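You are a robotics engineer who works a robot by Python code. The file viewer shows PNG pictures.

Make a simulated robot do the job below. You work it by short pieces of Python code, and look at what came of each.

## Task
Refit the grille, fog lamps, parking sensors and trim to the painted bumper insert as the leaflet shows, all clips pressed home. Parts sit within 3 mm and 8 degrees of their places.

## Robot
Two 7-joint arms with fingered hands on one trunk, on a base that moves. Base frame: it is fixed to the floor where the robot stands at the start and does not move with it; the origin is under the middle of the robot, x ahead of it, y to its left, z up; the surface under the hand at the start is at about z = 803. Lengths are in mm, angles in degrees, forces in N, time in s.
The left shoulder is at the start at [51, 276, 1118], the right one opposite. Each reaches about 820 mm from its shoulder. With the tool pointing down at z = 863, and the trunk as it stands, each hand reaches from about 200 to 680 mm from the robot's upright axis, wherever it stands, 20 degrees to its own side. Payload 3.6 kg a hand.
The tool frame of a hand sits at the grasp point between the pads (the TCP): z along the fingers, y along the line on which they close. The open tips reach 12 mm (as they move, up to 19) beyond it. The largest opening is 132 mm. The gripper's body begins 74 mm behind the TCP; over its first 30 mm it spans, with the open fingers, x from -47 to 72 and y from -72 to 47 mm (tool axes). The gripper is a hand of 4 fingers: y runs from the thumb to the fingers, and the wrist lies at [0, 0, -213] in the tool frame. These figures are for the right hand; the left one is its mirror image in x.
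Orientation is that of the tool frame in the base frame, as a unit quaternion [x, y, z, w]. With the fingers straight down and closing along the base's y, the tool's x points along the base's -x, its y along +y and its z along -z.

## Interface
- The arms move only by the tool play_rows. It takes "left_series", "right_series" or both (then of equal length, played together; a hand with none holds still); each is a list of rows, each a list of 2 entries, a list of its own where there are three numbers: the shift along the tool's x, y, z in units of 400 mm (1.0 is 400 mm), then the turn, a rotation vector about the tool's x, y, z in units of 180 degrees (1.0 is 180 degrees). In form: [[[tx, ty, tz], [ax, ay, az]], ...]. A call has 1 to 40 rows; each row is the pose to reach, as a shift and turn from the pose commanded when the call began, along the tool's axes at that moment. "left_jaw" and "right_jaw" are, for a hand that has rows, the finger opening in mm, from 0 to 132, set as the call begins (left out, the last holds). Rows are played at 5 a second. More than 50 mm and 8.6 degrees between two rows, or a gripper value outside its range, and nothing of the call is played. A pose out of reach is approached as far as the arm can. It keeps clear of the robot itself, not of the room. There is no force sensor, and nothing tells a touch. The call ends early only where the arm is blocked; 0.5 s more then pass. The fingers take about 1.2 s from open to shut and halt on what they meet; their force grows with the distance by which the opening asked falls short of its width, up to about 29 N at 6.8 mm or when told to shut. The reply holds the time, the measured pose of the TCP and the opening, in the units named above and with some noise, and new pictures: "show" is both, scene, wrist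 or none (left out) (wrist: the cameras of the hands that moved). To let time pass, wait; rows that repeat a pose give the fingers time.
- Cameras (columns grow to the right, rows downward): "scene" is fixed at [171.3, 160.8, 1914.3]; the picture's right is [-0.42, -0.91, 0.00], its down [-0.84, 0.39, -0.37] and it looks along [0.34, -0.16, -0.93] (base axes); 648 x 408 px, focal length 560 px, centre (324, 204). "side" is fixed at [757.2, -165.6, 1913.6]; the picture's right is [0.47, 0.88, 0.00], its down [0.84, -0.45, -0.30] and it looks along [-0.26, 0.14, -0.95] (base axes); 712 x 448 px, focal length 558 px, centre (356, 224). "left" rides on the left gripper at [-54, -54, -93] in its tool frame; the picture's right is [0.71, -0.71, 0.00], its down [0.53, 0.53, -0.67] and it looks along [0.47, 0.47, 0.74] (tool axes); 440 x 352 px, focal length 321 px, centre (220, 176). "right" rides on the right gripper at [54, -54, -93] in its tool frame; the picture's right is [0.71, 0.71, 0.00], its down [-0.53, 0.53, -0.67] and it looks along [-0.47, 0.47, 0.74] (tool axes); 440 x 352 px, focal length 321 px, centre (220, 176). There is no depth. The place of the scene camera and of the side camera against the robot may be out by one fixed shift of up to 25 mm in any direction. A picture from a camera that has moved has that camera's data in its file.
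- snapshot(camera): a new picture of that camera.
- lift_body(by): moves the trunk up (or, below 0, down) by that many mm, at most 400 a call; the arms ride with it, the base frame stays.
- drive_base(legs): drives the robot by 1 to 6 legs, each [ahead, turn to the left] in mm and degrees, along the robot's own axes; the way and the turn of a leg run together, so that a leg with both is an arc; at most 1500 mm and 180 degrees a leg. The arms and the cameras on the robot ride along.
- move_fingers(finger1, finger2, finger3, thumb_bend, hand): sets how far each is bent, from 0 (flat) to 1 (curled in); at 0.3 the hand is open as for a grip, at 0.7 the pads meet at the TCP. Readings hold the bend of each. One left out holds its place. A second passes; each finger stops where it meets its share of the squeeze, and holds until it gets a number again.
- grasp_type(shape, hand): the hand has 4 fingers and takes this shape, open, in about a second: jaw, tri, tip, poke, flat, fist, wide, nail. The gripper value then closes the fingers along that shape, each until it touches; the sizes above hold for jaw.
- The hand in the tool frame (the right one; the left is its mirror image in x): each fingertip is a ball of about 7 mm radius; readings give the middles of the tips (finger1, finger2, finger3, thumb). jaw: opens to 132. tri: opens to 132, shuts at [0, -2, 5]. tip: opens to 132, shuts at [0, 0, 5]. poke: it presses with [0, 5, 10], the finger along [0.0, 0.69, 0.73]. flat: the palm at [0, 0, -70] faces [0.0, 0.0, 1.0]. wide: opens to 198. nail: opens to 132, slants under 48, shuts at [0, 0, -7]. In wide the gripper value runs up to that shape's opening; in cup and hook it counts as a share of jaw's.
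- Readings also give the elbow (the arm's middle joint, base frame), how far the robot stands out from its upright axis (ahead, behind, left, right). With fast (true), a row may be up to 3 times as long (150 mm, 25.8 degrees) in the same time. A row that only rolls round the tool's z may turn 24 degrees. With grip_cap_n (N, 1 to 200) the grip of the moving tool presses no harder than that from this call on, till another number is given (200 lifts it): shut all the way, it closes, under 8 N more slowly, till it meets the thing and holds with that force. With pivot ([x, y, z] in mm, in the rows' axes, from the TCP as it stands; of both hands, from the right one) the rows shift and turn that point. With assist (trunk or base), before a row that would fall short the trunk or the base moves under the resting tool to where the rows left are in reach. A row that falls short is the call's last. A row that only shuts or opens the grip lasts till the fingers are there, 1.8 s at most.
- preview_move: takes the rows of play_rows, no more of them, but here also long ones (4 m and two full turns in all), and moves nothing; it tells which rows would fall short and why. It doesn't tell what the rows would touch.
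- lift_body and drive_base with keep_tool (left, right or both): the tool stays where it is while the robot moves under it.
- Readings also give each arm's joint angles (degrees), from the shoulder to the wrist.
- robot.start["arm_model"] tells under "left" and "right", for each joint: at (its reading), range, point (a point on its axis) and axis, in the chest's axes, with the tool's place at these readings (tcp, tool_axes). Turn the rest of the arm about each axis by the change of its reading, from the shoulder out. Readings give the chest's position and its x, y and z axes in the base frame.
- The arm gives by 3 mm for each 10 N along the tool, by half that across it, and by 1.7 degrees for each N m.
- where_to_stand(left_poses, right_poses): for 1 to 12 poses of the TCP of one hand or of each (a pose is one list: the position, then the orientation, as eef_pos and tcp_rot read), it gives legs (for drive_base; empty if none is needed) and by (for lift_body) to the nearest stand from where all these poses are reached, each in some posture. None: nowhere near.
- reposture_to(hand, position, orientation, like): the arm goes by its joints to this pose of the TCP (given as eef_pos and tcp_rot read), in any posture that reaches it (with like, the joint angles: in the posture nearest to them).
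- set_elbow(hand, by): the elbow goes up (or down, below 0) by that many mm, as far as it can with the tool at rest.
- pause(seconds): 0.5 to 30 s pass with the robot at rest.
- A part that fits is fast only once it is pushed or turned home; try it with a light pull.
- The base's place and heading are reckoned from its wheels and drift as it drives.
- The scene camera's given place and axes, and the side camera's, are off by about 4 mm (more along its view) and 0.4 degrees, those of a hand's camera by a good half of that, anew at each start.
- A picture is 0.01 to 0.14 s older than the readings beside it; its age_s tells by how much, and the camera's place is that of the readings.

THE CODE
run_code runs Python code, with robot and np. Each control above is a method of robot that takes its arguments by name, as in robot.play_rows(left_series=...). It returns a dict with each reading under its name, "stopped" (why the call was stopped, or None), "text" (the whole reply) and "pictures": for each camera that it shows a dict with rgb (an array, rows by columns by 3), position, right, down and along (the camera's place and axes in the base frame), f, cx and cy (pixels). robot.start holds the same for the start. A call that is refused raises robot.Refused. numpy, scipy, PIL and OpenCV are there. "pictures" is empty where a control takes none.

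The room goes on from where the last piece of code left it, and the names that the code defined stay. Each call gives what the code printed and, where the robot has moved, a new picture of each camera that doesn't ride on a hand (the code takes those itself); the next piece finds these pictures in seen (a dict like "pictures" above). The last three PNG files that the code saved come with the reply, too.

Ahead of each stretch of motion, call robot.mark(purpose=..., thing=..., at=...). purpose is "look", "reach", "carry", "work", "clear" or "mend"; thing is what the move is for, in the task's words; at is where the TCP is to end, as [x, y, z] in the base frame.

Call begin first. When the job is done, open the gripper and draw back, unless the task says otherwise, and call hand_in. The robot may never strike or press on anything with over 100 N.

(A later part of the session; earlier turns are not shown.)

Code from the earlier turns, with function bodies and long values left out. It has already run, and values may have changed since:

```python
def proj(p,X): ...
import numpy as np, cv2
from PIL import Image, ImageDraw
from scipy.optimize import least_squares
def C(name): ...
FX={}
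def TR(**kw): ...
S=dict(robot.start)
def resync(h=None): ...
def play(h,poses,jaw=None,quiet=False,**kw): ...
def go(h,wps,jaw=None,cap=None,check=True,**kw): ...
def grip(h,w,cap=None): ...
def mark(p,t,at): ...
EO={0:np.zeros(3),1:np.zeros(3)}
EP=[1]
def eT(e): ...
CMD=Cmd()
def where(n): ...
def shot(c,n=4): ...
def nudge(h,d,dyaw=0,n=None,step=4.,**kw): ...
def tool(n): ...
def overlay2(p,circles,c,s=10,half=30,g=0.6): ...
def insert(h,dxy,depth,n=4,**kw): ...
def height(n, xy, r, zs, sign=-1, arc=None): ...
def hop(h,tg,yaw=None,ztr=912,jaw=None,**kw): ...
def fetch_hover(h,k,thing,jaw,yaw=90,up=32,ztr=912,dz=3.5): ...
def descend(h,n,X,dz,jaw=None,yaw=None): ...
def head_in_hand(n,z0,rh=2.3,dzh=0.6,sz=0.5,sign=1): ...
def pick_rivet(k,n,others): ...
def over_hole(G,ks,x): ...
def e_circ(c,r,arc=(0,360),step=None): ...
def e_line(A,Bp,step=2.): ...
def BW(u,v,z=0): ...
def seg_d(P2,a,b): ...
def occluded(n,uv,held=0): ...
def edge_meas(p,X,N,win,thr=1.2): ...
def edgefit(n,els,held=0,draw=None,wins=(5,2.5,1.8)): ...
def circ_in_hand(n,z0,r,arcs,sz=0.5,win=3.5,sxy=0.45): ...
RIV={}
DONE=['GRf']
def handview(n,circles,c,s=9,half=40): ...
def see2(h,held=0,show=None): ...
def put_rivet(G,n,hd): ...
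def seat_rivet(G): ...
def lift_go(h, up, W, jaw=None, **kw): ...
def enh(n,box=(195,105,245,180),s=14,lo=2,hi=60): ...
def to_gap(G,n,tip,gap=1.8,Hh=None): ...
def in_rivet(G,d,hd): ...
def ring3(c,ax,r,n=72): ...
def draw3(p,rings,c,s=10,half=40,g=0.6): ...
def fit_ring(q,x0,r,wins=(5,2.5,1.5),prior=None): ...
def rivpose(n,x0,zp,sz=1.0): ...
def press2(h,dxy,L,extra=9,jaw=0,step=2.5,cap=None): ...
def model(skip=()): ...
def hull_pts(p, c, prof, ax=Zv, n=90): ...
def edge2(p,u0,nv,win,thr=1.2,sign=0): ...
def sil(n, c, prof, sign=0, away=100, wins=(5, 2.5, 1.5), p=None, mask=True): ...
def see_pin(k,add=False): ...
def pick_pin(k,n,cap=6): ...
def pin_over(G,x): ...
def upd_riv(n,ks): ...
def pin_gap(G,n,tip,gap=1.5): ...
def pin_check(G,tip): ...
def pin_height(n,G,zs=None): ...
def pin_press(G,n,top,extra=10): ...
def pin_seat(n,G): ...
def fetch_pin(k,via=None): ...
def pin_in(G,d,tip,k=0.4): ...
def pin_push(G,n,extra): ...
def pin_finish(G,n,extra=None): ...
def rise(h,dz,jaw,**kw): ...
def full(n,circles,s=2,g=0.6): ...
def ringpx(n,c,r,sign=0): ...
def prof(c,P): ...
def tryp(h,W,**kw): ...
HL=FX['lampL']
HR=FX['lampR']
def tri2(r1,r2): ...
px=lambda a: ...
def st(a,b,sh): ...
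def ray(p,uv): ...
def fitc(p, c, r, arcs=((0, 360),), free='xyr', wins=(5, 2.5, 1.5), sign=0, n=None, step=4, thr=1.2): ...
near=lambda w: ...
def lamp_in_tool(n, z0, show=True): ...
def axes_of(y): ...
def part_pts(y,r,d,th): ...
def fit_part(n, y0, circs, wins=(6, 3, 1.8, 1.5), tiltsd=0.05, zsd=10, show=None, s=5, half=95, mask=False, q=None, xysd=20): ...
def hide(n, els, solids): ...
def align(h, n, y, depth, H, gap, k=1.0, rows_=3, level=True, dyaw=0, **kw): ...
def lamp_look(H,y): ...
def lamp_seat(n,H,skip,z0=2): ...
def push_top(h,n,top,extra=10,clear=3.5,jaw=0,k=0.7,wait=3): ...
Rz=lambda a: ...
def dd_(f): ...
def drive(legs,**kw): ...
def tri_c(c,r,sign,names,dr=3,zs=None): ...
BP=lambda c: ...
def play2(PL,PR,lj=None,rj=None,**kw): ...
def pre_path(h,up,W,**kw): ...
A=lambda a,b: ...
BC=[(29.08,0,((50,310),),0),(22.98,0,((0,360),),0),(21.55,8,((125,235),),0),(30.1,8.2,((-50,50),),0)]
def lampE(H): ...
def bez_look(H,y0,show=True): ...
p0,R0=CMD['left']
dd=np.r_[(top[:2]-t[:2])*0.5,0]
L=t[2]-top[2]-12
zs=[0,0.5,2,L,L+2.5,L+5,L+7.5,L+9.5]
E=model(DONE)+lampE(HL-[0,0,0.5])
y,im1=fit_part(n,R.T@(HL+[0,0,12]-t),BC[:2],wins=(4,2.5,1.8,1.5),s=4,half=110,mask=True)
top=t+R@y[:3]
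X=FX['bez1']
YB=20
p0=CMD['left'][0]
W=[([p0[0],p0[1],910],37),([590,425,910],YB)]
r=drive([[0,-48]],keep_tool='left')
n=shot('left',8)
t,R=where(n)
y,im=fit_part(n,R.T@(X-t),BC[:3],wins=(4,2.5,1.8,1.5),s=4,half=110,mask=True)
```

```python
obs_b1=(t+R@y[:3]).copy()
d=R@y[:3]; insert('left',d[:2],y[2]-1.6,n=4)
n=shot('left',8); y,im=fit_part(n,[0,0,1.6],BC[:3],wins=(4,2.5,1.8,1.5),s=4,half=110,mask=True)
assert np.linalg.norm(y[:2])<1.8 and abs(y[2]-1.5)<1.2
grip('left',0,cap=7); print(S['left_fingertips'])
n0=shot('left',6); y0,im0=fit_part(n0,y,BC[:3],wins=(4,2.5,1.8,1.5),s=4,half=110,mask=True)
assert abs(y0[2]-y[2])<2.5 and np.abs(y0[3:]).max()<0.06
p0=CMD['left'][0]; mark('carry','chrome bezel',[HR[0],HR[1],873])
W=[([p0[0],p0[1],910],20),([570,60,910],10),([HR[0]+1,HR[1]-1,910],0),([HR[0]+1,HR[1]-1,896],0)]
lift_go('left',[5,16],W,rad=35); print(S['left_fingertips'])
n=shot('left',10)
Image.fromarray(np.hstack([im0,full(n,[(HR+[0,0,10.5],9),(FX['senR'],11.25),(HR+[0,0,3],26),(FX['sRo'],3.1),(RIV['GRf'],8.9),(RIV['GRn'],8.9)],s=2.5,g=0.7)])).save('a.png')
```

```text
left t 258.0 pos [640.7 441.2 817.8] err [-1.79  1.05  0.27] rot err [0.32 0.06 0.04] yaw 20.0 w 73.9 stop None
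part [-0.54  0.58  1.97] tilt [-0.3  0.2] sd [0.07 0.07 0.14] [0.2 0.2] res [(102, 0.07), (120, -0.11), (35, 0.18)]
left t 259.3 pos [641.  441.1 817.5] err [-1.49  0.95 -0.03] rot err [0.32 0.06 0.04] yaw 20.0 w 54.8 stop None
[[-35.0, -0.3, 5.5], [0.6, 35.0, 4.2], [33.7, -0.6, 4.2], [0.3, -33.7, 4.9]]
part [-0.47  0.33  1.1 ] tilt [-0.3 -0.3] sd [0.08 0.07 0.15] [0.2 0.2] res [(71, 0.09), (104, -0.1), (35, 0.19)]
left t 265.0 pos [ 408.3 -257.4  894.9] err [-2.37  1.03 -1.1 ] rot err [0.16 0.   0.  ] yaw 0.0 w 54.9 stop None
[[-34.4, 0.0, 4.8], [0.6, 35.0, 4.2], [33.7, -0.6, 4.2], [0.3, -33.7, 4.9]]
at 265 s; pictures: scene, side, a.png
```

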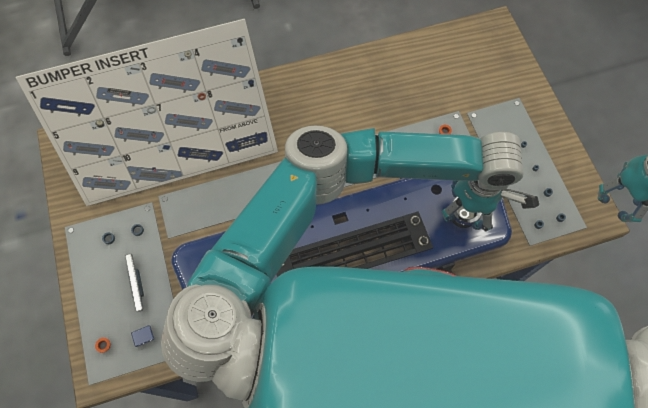

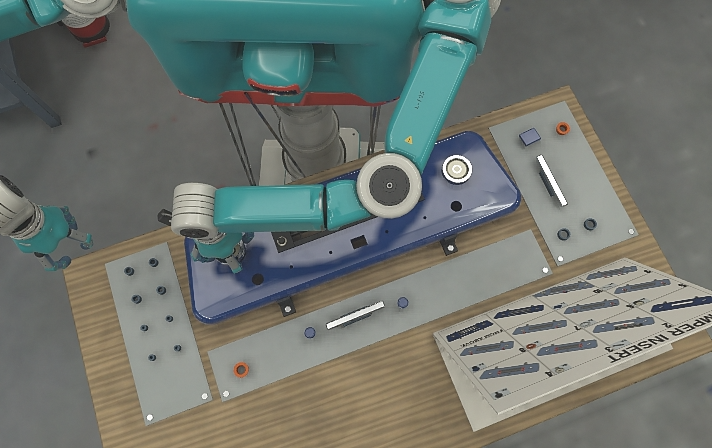

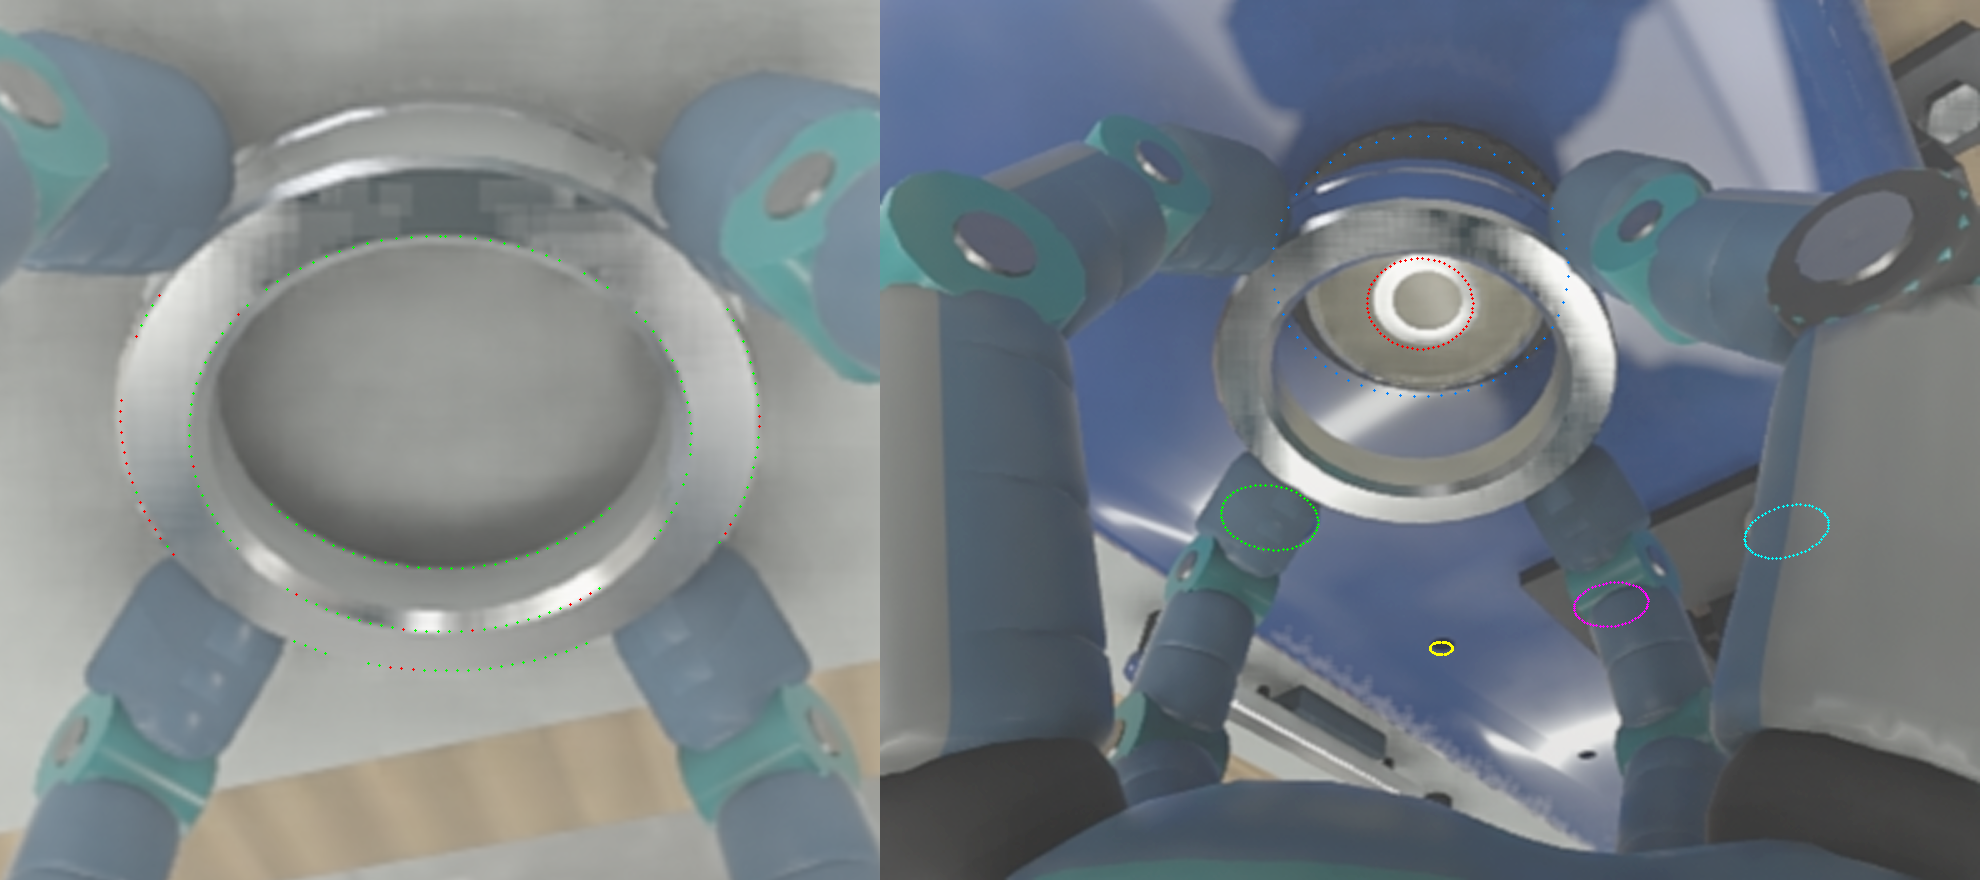

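```python
def set_odo(pairs):
    # pairs of (seen in the present world estimate, true place); updates the drift of this epoch
    e0=EO[EP[0]].copy(); Rz0,t0=eT(e0); raw=[Rz0.T@(np.array(a)-t0) for a,b in pairs]
    def f(e):
        Rz_,t_=eT(e); return np.r_[np.concatenate([(Rz_@a+t_-b)[:2] for a,(_,b) in zip(raw,pairs)])/0.7,(e-e0)/[4,4,0.4]]
    s=least_squares(f,e0); EO[EP[0]]=s.x; print('drift',s.x.round(2),'res',(s.fun[:-3]*0.7).round(1))
v,m,e=fitc(C(n),HR+[0,0,10.5],5.95,free='xy',sign=1,wins=(5,2.5,1.5)); print(v[:3]-HR,m,e)
c_before=CMD['left'][0].copy()
set_odo([(obs_b1,FX['bez1']),(v[:3],HR)]); print(c_before,CMD['left'][0])
def lampE(H):
    c=H+[0,0,10.5]; return [e_circ(c,9,step=6),e_circ(c,5.95,step=9)]
n,d=bez_look(HR,y0)
```

```text
[-1.47  0.25 10.5 ] 90 0.2
drift [0.51 0.66 0.25] res [-0.2 -0.7  0.2  0.7]
[ 410.67 -258.43  896.  ] [ 412.31 -257.95  896.  ]
edgefit left136 pn [-0.7  -1.12  0.65  0.07 -0.06  0.01] sd [0.17 0.16 0.34] n 132 good 107 rms 0.25
left136 tool [ 410.07 -257.95  896.08] d [-2.24 -0.    0.08] drot [ 0.14 -0.12  0.02]
aim [ -0.73   0.99 -22.1 ]
[[-34.4, 0.0, 4.8], [0.6, 35.0, 4.2], [33.7, -0.6, 4.2], [0.3, -33.7, 4.9]]
at 265 s; pictures: a.png
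```

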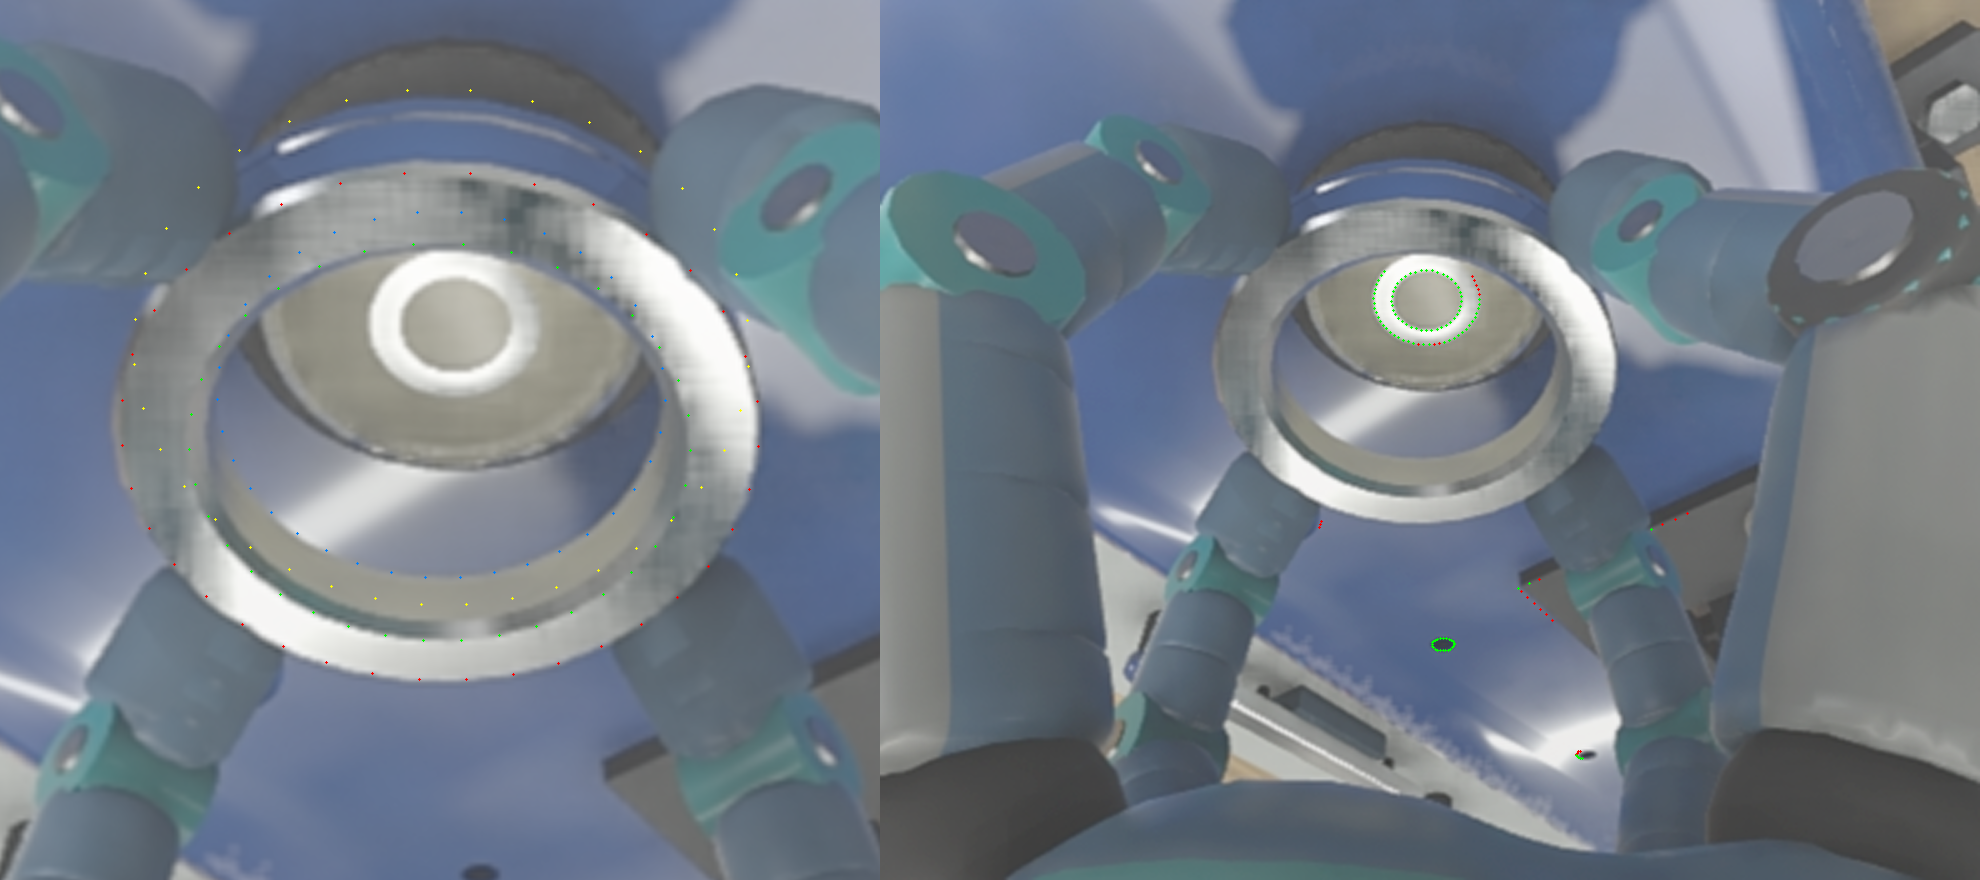

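```python
p0,R0=CMD['left']; dd=np.array([-0.8,1.0,0]); L=-d[2]-1.8
r=play('left',[(p0+dd-[0,0,L*f],R0) for f in(0.15,0.4,0.6,0.75,0.88,1)])
n,d=bez_look(HR,y0)
```

```text
left t 266.7 pos [ 410.34 -256.12  875.1 ] err [-1.18  0.82 -0.6 ] rot err [0.16 0.   0.  ] yaw 0.3 w 54.7 stop None
edgefit left137 pn [-0.94 -0.06 -0.22  0.06 -0.02  0.06] sd [0.15 0.14 0.3 ] n 151 good 108 rms 0.25
left137 tool [ 409.73 -256.78  875.42] d [-1.78  0.17 -0.28] drot [ 0.15 -0.06  0.02]
aim [-0.39 -0.19 -1.43]
[[-34.4, 0.0, 4.8], [0.6, 35.0, 4.2], [33.7, -0.6, 4.2], [0.3, -33.7, 4.9]]
at 267 s; pictures: scene, side, a.png
```

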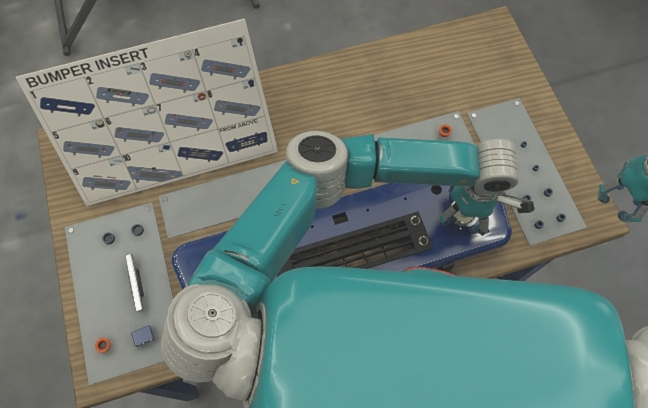

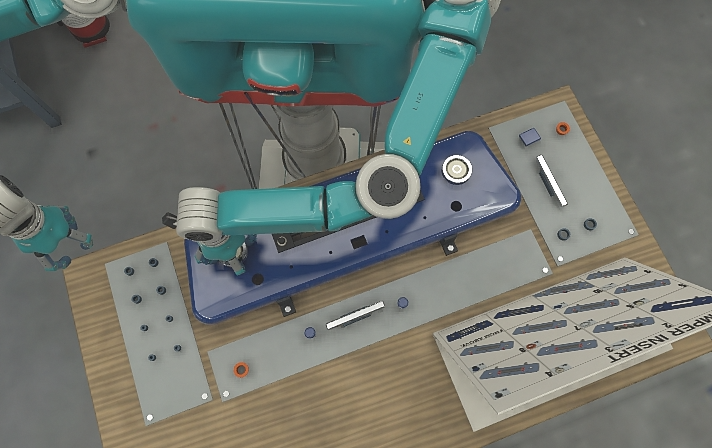

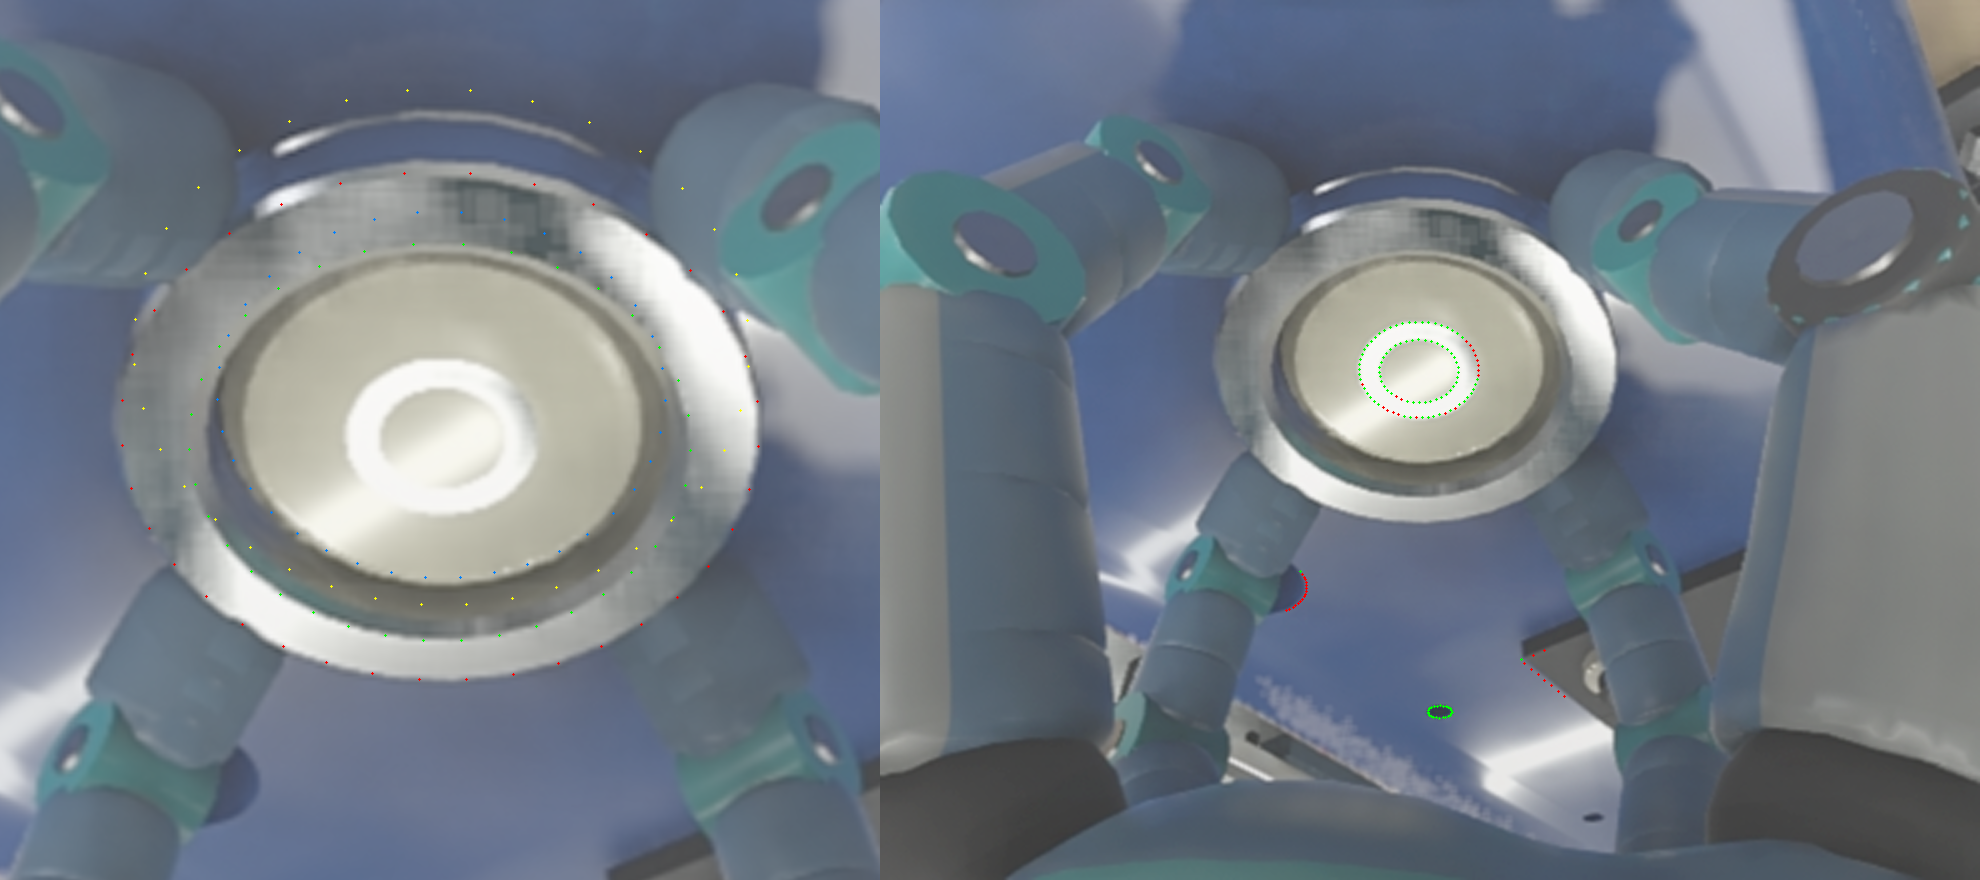

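```python
nudge('left',[-0.3,0,-1.4],n=1,quiet=True)
mark('work','chrome bezel',[HR[0],HR[1],885])
p0,R0=CMD['left']
play('left',[(p0+[0,0,z],R0) for z in(0,0.5,7,15)],jaw=68)
def bez_seat(H):
    n=shot('left',10); E=model(DONE)+lampE(H); im=edgefit(n,hide(n,model(DONE),[(tool(n)[1].T@(H+[0,0,z]-tool(n)[0]),31) for z in(0,12.7)])+lampE(H),0); t,R=where(n)
    y,im1=fit_part(n,R.T@(H+[0,0,12.7]-t),BC[:2],wins=(4,2.5,1.8,1.5),s=4,half=110,mask=True); top=t+R@y[:3]; print('bezel top',top-H,np.degrees(R@axes_of(y)[2])[:2],'TCP',t-H)
    Image.fromarray(np.hstack([im1,im])).save('a.png'); return n,t,top
n,t,top=bez_seat(HR)
assert abs(top[2]-HR[2]-13)<2.5
p0,R0=CMD['left']; dd=np.r_[(top[:2]-t[:2])*0.5,0]; L=t[2]-top[2]-12
r=play('left',[(p0+dd-[0,0,z],R0) for z in [0,0.5,min(2,L*0.6),L,L+2.5,L+5,L+7.5,L+10]],jaw=41,grip_cap_n=29); print(S['left_fingertips'])
if r['stopped']: resync('left')
n,t,top=bez_seat(HR)
```

```text
left t 269.3 pos [ 409.73 -254.93  888.1 ] err [-1.48  2.02 -1.2 ] rot err [ 0.  0. -0.] yaw 0.3 w 67.1 stop None
edgefit left138 pn [-0.92 -0.83  0.25  0.06 -0.03  0.06] sd [0.15 0.14 0.3 ] n 165 good 127 rms 0.24
left138 tool [ 409.18 -256.01  888.96] d [-2.03  0.93 -0.34] drot [0.06 0.   0.05]
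part [-1.37  0.79 15.39] tilt [-0.7 -1.6] sd [0.07 0.08 0.14] [0.2 0.3] res [(107, -0.19), (112, 0.08)]
bezel top [ 0.31  0.07 13.49] [-1.64 -0.68] TCP [-0.49  1.42 28.88]
left t 271.8 pos [ 409.44 -257.83  885.1 ] err [-2.17 -0.21  9.19] rot err [-0.24 -0.41 -0.08] yaw 0.2 w 41.4 stop None
[[-27.4, 0.0, 4.8], [1.1, 27.7, 5.6], [27.5, 0.0, 6.0], [-0.5, -27.1, 5.1]]
edgefit left139 pn [-0.75 -0.12 -0.05  0.04 -0.01  0.06] sd [0.15 0.14 0.32] n 130 good 102 rms 0.22
left139 tool [ 409.16 -258.74  885.57] d [-2.45 -1.11  9.65] drot [-0.23 -0.34 -0.03]
part [ 0.96  0.66 12.4 ] tilt [-0.5 -1.1] sd [0.13 0.15 0.22] [0.4 0.4] res [(48, -0.1), (72, 0.07)]
bezel top [ 0.22 -0.4  13.09] [-0.79 -0.74] TCP [-0.51 -1.31 25.48]
at 272 s; pictures: scene, side, a.png
```

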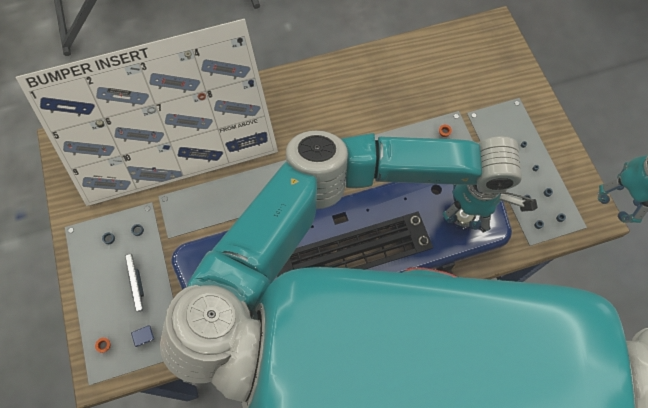

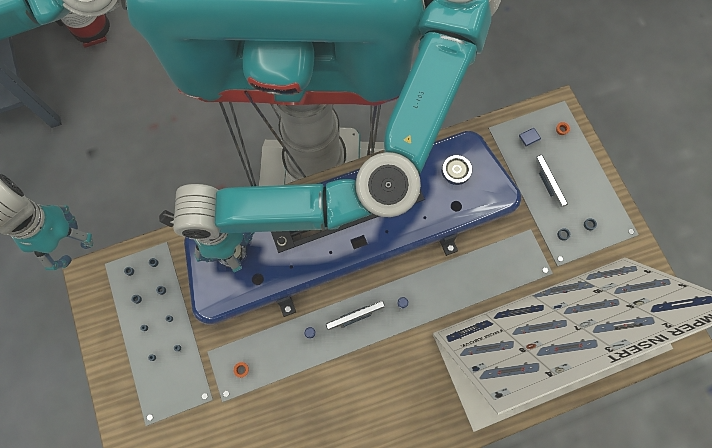

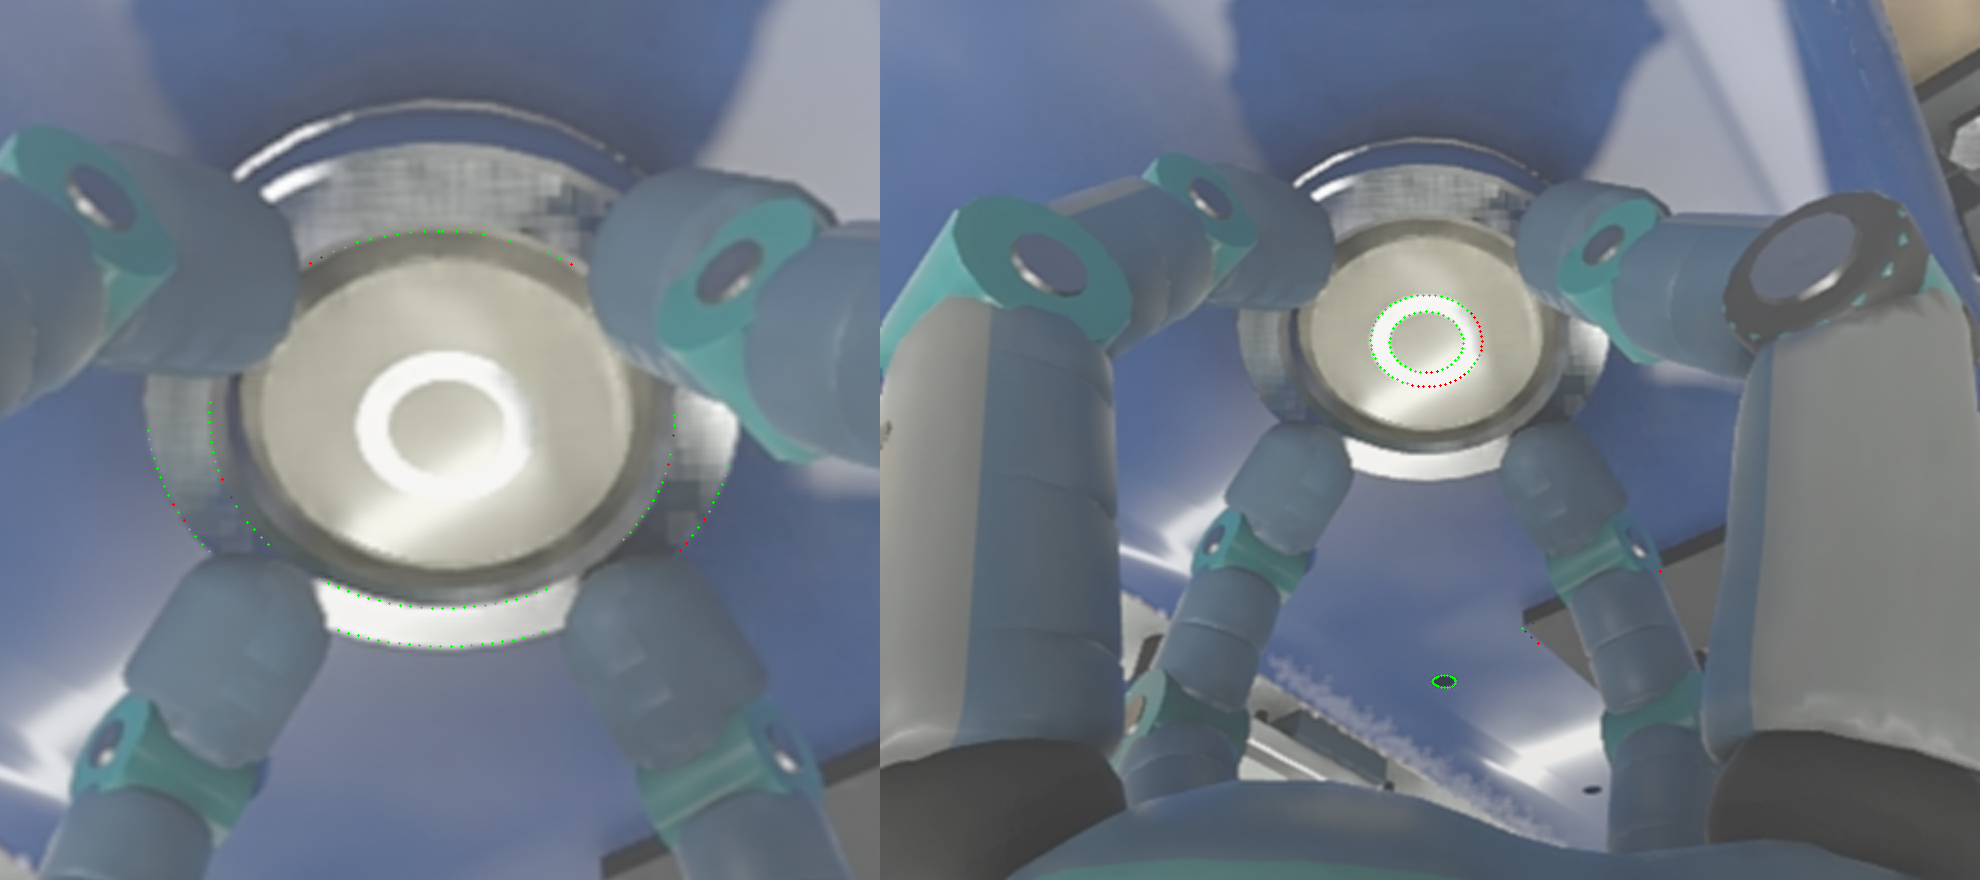

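```python
mark('work','chrome bezel',[HR[0],HR[1],876])
t,R=tool(n); p0,R0=CMD['left']; sag=t[2]-p0[2]; dd=np.r_[(top[:2]-t[:2])*0.4,0]
play('left',[(p0+[0,0,z],R0) for z in(6,sag+3.5)],quiet=True)
p0,R0=CMD['left']; L=3.5+(t[2]-top[2])-1.8+0.5
play('left',[(p0+dd-[0,0,z],R0) for z in(0,1,L*0.5,L)],jaw=70)
grip('left',0,cap=6); print(S['left_fingertips'])
na,ta,topa=bez_seat(HR)
nudge('left',[0,0,3.0],n=2); print(S['left_fingertips'])
nb,tb,topb=bez_seat(HR)
Image.fromarray(np.hstack([full(k,[],s=2.5,g=0.7)[:,150:950] for k in(na,nb)])).save('b.png')
```

```text
left t 274.6 pos [ 411.24 -256.82  874.4 ] err [-0.66  0.44 -0.07] rot err [ 0.08 -0.08 -0.16] yaw 0.1 w 69.7 stop None
left t 275.7 pos [ 410.84 -256.82  874.4 ] err [-1.06  0.44 -0.07] rot err [ 0.08 -0.08 -0.16] yaw 0.1 w 54.5 stop None
[[-34.8, 0.7, 5.2], [-0.2, 33.8, 5.2], [32.8, -0.9, 5.2], [-0.1, -34.1, 4.8]]
edgefit left140 pn [-0.83 -0.44 -0.47  0.04 -0.02  0.08] sd [0.15 0.14 0.3 ] n 152 good 106 rms 0.27
left140 tool [ 410.07 -257.43  874.46] d [-1.83 -0.17 -0.  ] drot [ 0.03 -0.09 -0.03]
part [-0.62 -0.51  0.93] tilt [-1.1 -0.1] sd [0.09 0.08 0.14] [0.2 0.3] res [(72, -0.08), (81, 0.16)]
bezel top [-0.11 -0.61 13.45] [-0.03 -1.11] TCP [ 0.4   0.   14.38]
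left t 276.3 pos [ 410.84 -256.12  875.2 ] err [-1.06  1.14 -2.27] rot err [ 0.16  0.   -0.16] yaw 0.1 w 54.9 stop None
[[-34.8, 0.7, 5.2], [-0.2, 33.8, 5.2], [32.8, -0.9, 5.2], [-0.1, -34.1, 4.8]]
edgefit left141 pn [-0.46 -0.71 -0.69  0.    0.    0.02] sd [0.17 0.19 0.31] n 150 good 98 rms 0.27
left141 tool [ 410.57 -257.15  874.17] d [-1.33  0.1  -3.29] drot [ 0.1   0.07 -0.14]
part [-0.9  -0.77  1.55] tilt [ 0.3 -0. ] sd [0.09 0.07 0.15] [0.2 0.2] res [(67, -0.07), (89, 0.01)]
bezel top [ 0.13 -0.63 12.55] [-0.1   0.36] TCP [ 0.9   0.28 14.09]
at 276 s; pictures: scene, side, a.png, b.png
```

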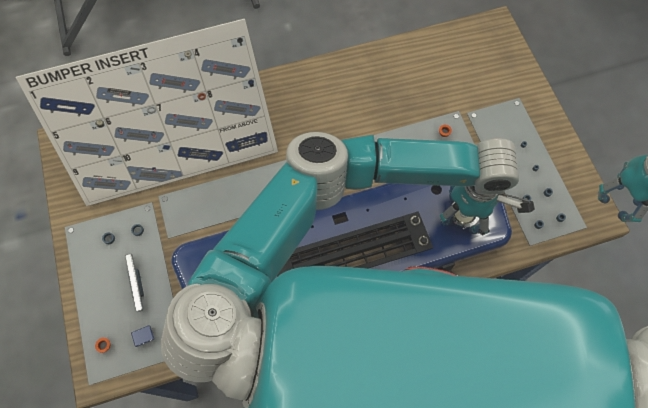

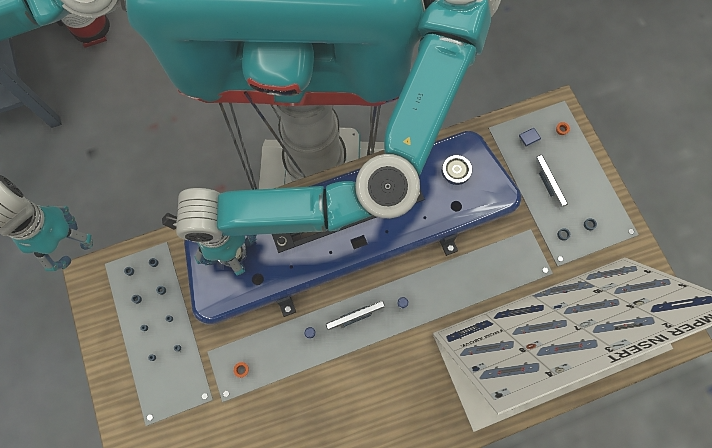

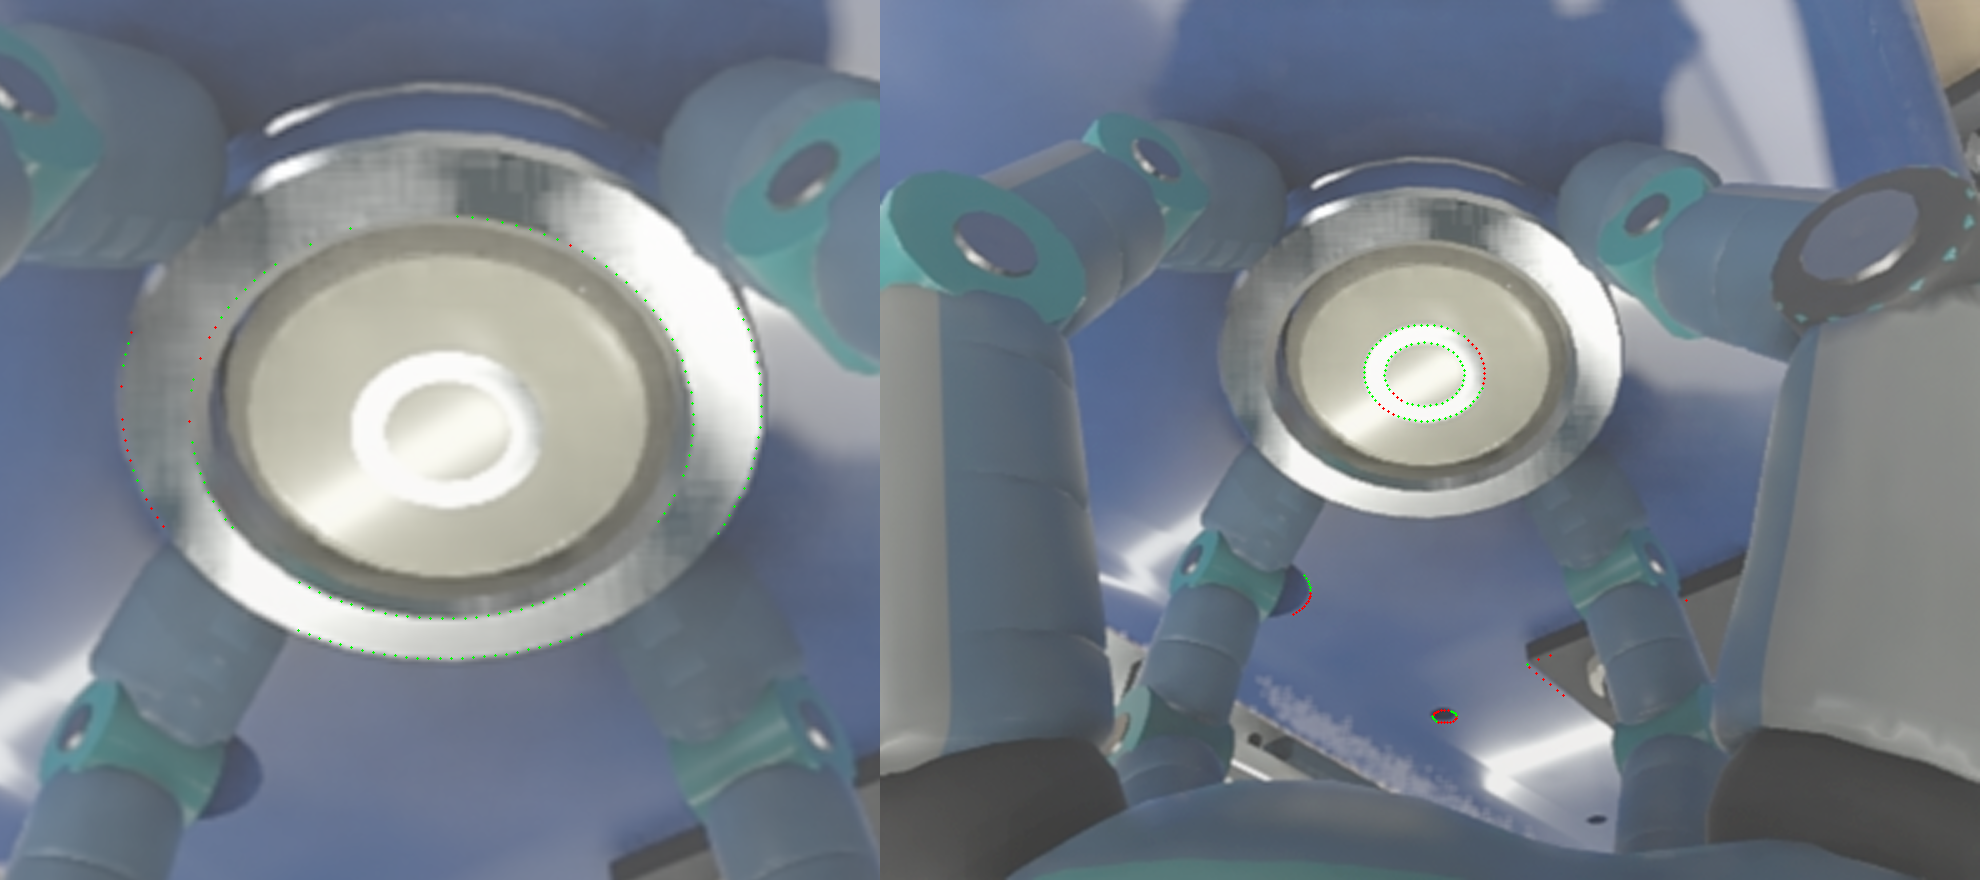

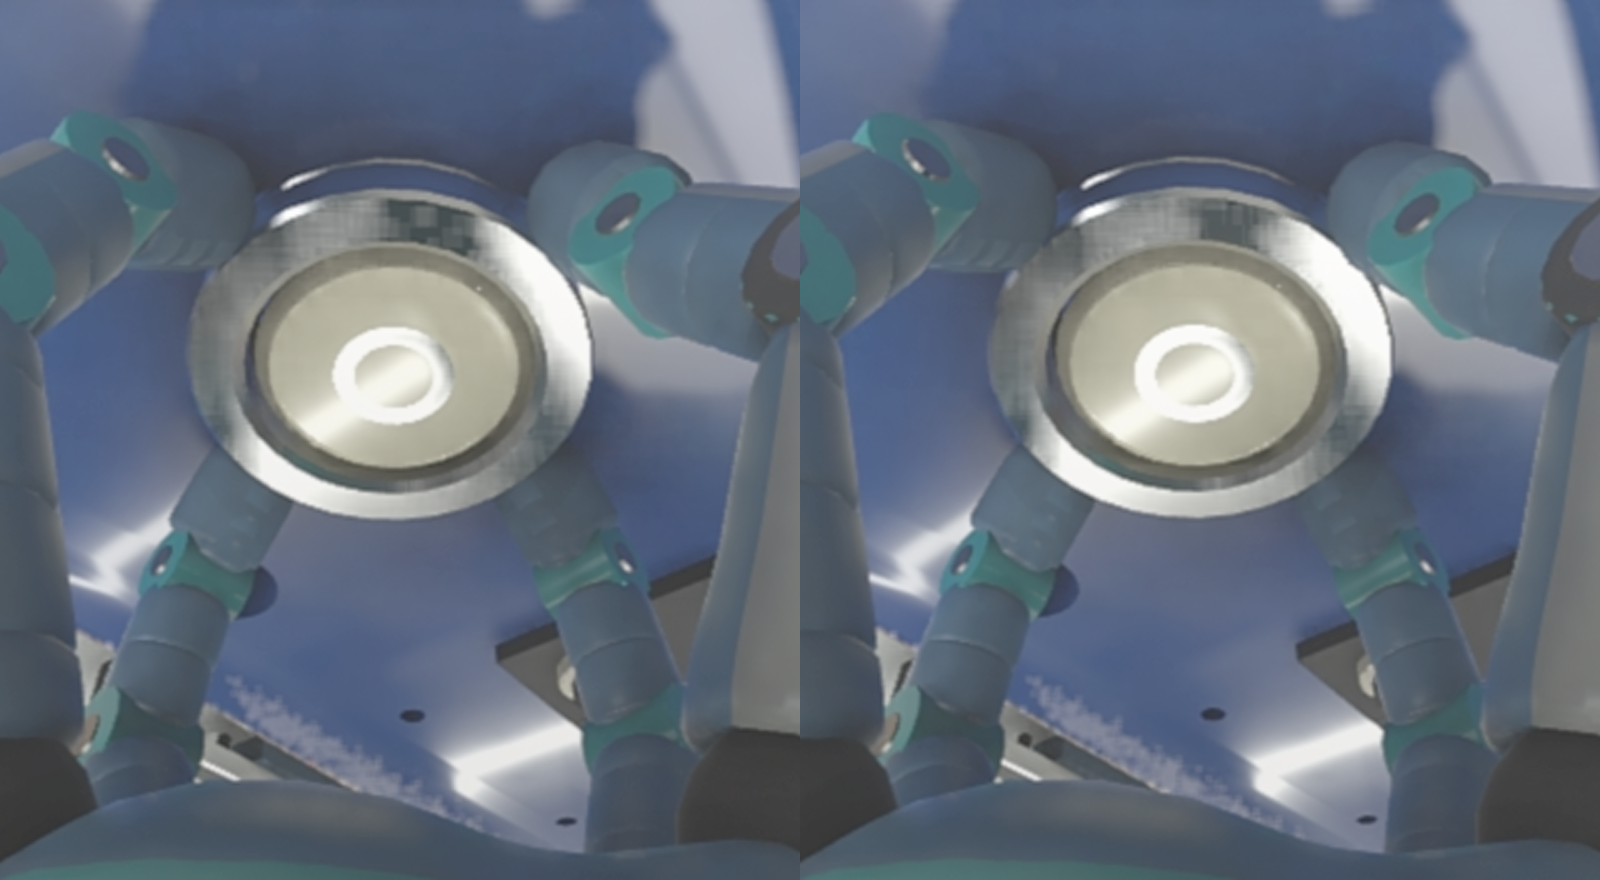

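```python
mark('clear','chrome bezel',[HR[0],HR[1],918])
p0,R0=CMD['left']
play('left',[(p0+[0,0,z],R0) for z in(-2,-1.5,6,20,34,41)],jaw=68)
mark('reach','sensor retainer',[610.6,-341.4,818])
r=drive([[0,22]])
ns=shot('side',10); nc=shot('scene',10)
for k,c in(('ret1',FX['ret1']),('ret2',(485,475,815.7))):
    a=tri_c(c,13.8,1,[ns,nc] if k=='ret2' else ['side94','scene95']); print(k,a)
    if k=='ret2': FX[k]=a[0]
Image.fromarray(np.hstack([overlay2(C(k),[(FX[j],13.8),(FX[j],8)],FX[j]-[0,0,5],10,32,0.8) for k,j in(('right85','ret1'),('left123','ret2'),('left130','ret2'))])).save('a.png')
```

```text
left t 277.9 pos [ 411.93 -255.92  918.1 ] err [ 0.03  1.34 -0.37] rot err [ 0.08 -0.08 -0.16] yaw 0.1 w 66.8 stop None
None [153.4, 10.8, -7.9] [155.8, 5.3, 1206.9] [495.0, -155.5, 918.2] [474.3, -422.0, 960.1] [ 171.3  160.8 1914.3]
ret1 (array([ 611.74, -339.35,  811.53]), np.float64(10.71), [[-0.3, -0.0], [-0.3, 0.0]])
ret2 (array([483.12, 478.02, 806.94]), np.float64(12.52), [[-0.3, 0.0], [-0.3, -0.0]])
at 280 s; pictures: scene, side, a.png
```

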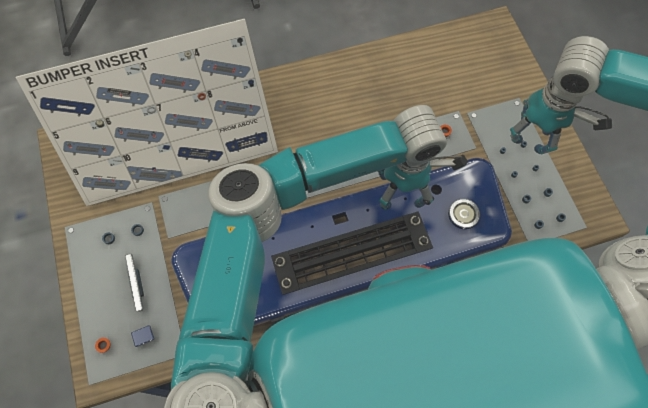

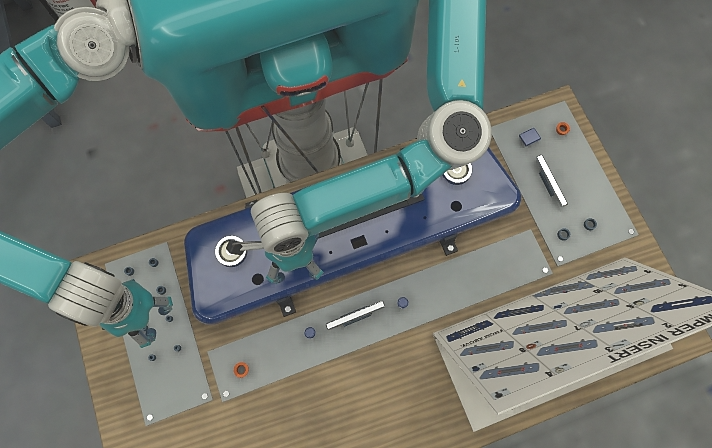

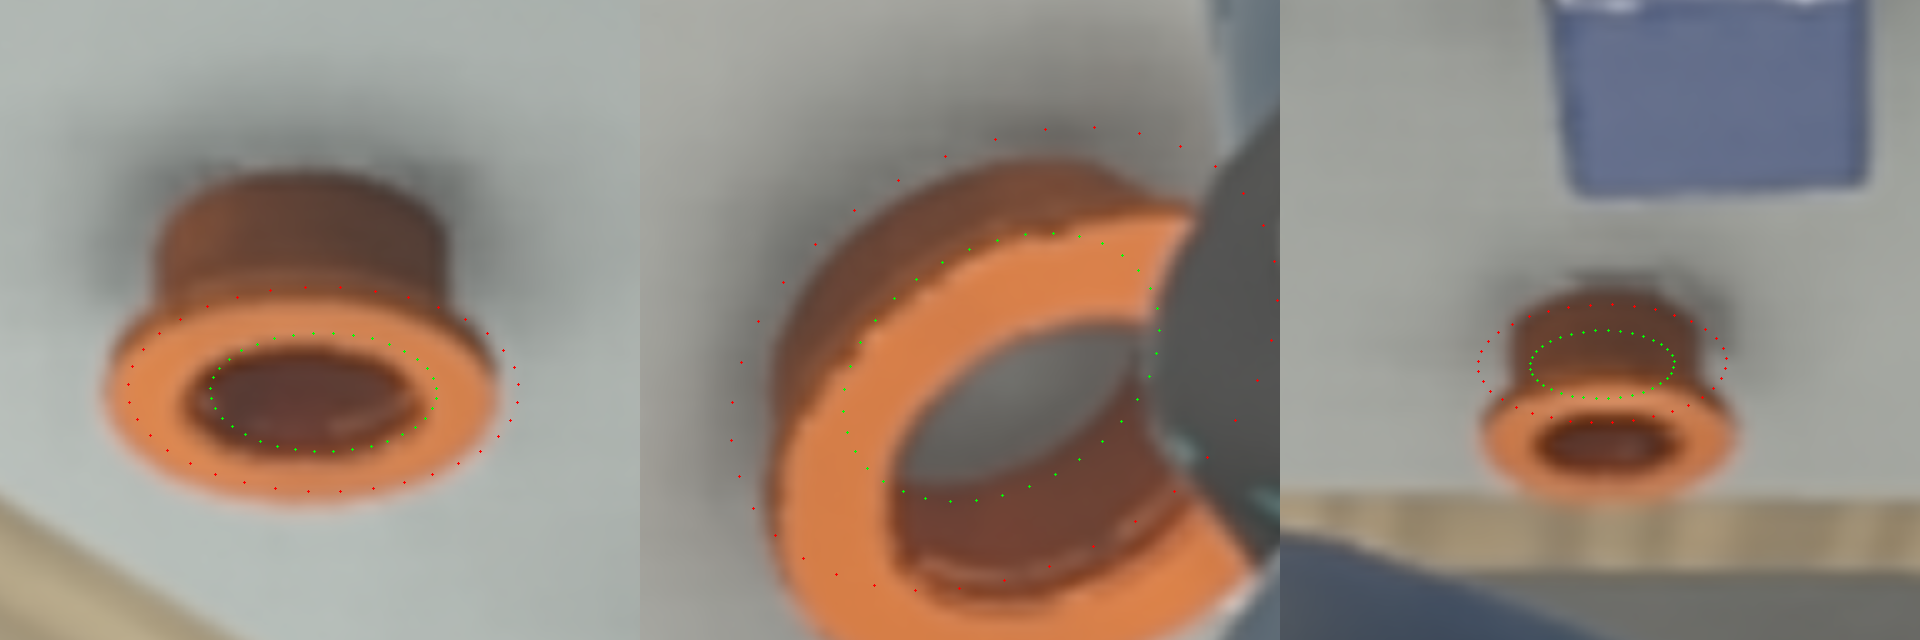

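```python
def orange(k):
    p=dict(C(k)); f=p['f32'] if 'f32' in p else p['rgb'].astype(np.float32); g=np.clip(f[...,0]-f[...,2],0,255); p['f32']=np.repeat(g[...,None],3,2); p['rgb']=p['f32'].astype(np.uint8); return p
for j,c0,names in(('ret2',(484.5,477,816),['left129','left130','left131','right119',ns,nc]),('ret1',FX['ret1'],['right82','right85','right72','side94','scene95'])):
    c=np.array(c0,float)
    for it in range(3):
        ob={}; rr=[]
        for k in names:
            v,m,e=fitc(orange(k),c,13.9,sign=-1,free='xyr',wins=(3.5,2,1.5),step=5); ob[k]=proj(C(k),v[:3]); rr.append(round(v[3],1))
        c,res=TR(**ob)
    print(j,c,res,rr); FX[j]=c
Image.fromarray(np.hstack([overlay2(C(k),[(FX[j],13.9),(FX[j],8.6),(FX[j]-[0,0,3],13.9),(FX[j]-[0,0,12],11)],FX[j]-[0,0,5],10,32,0.8) for k,j in(('right85','ret1'),('left123','ret2'),('left130','ret2'))])).save('a.png')
```

```text
ret2 [482.81 478.26 815.28] [[0.7, -0.5], [0.0, -0.2], [-1.4, 0.7], [-0.4, 0.8], [-0.1, -0.1], [0.1, -0.1]] [np.float64(13.9), np.float64(13.8), np.float64(13.8), np.float64(13.4), np.float64(14.3), np.float64(14.0)]
ret1 [ 611.92 -340.66  815.52] [[0.1, -0.2], [1.6, -0.5], [-0.2, 0.3], [0.7, 0.4], [0.7, -0.2]] [np.float64(14.0), np.float64(13.8), np.float64(14.0), np.float64(13.8), np.float64(6.0)]
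at 280 s; pictures: a.png
```

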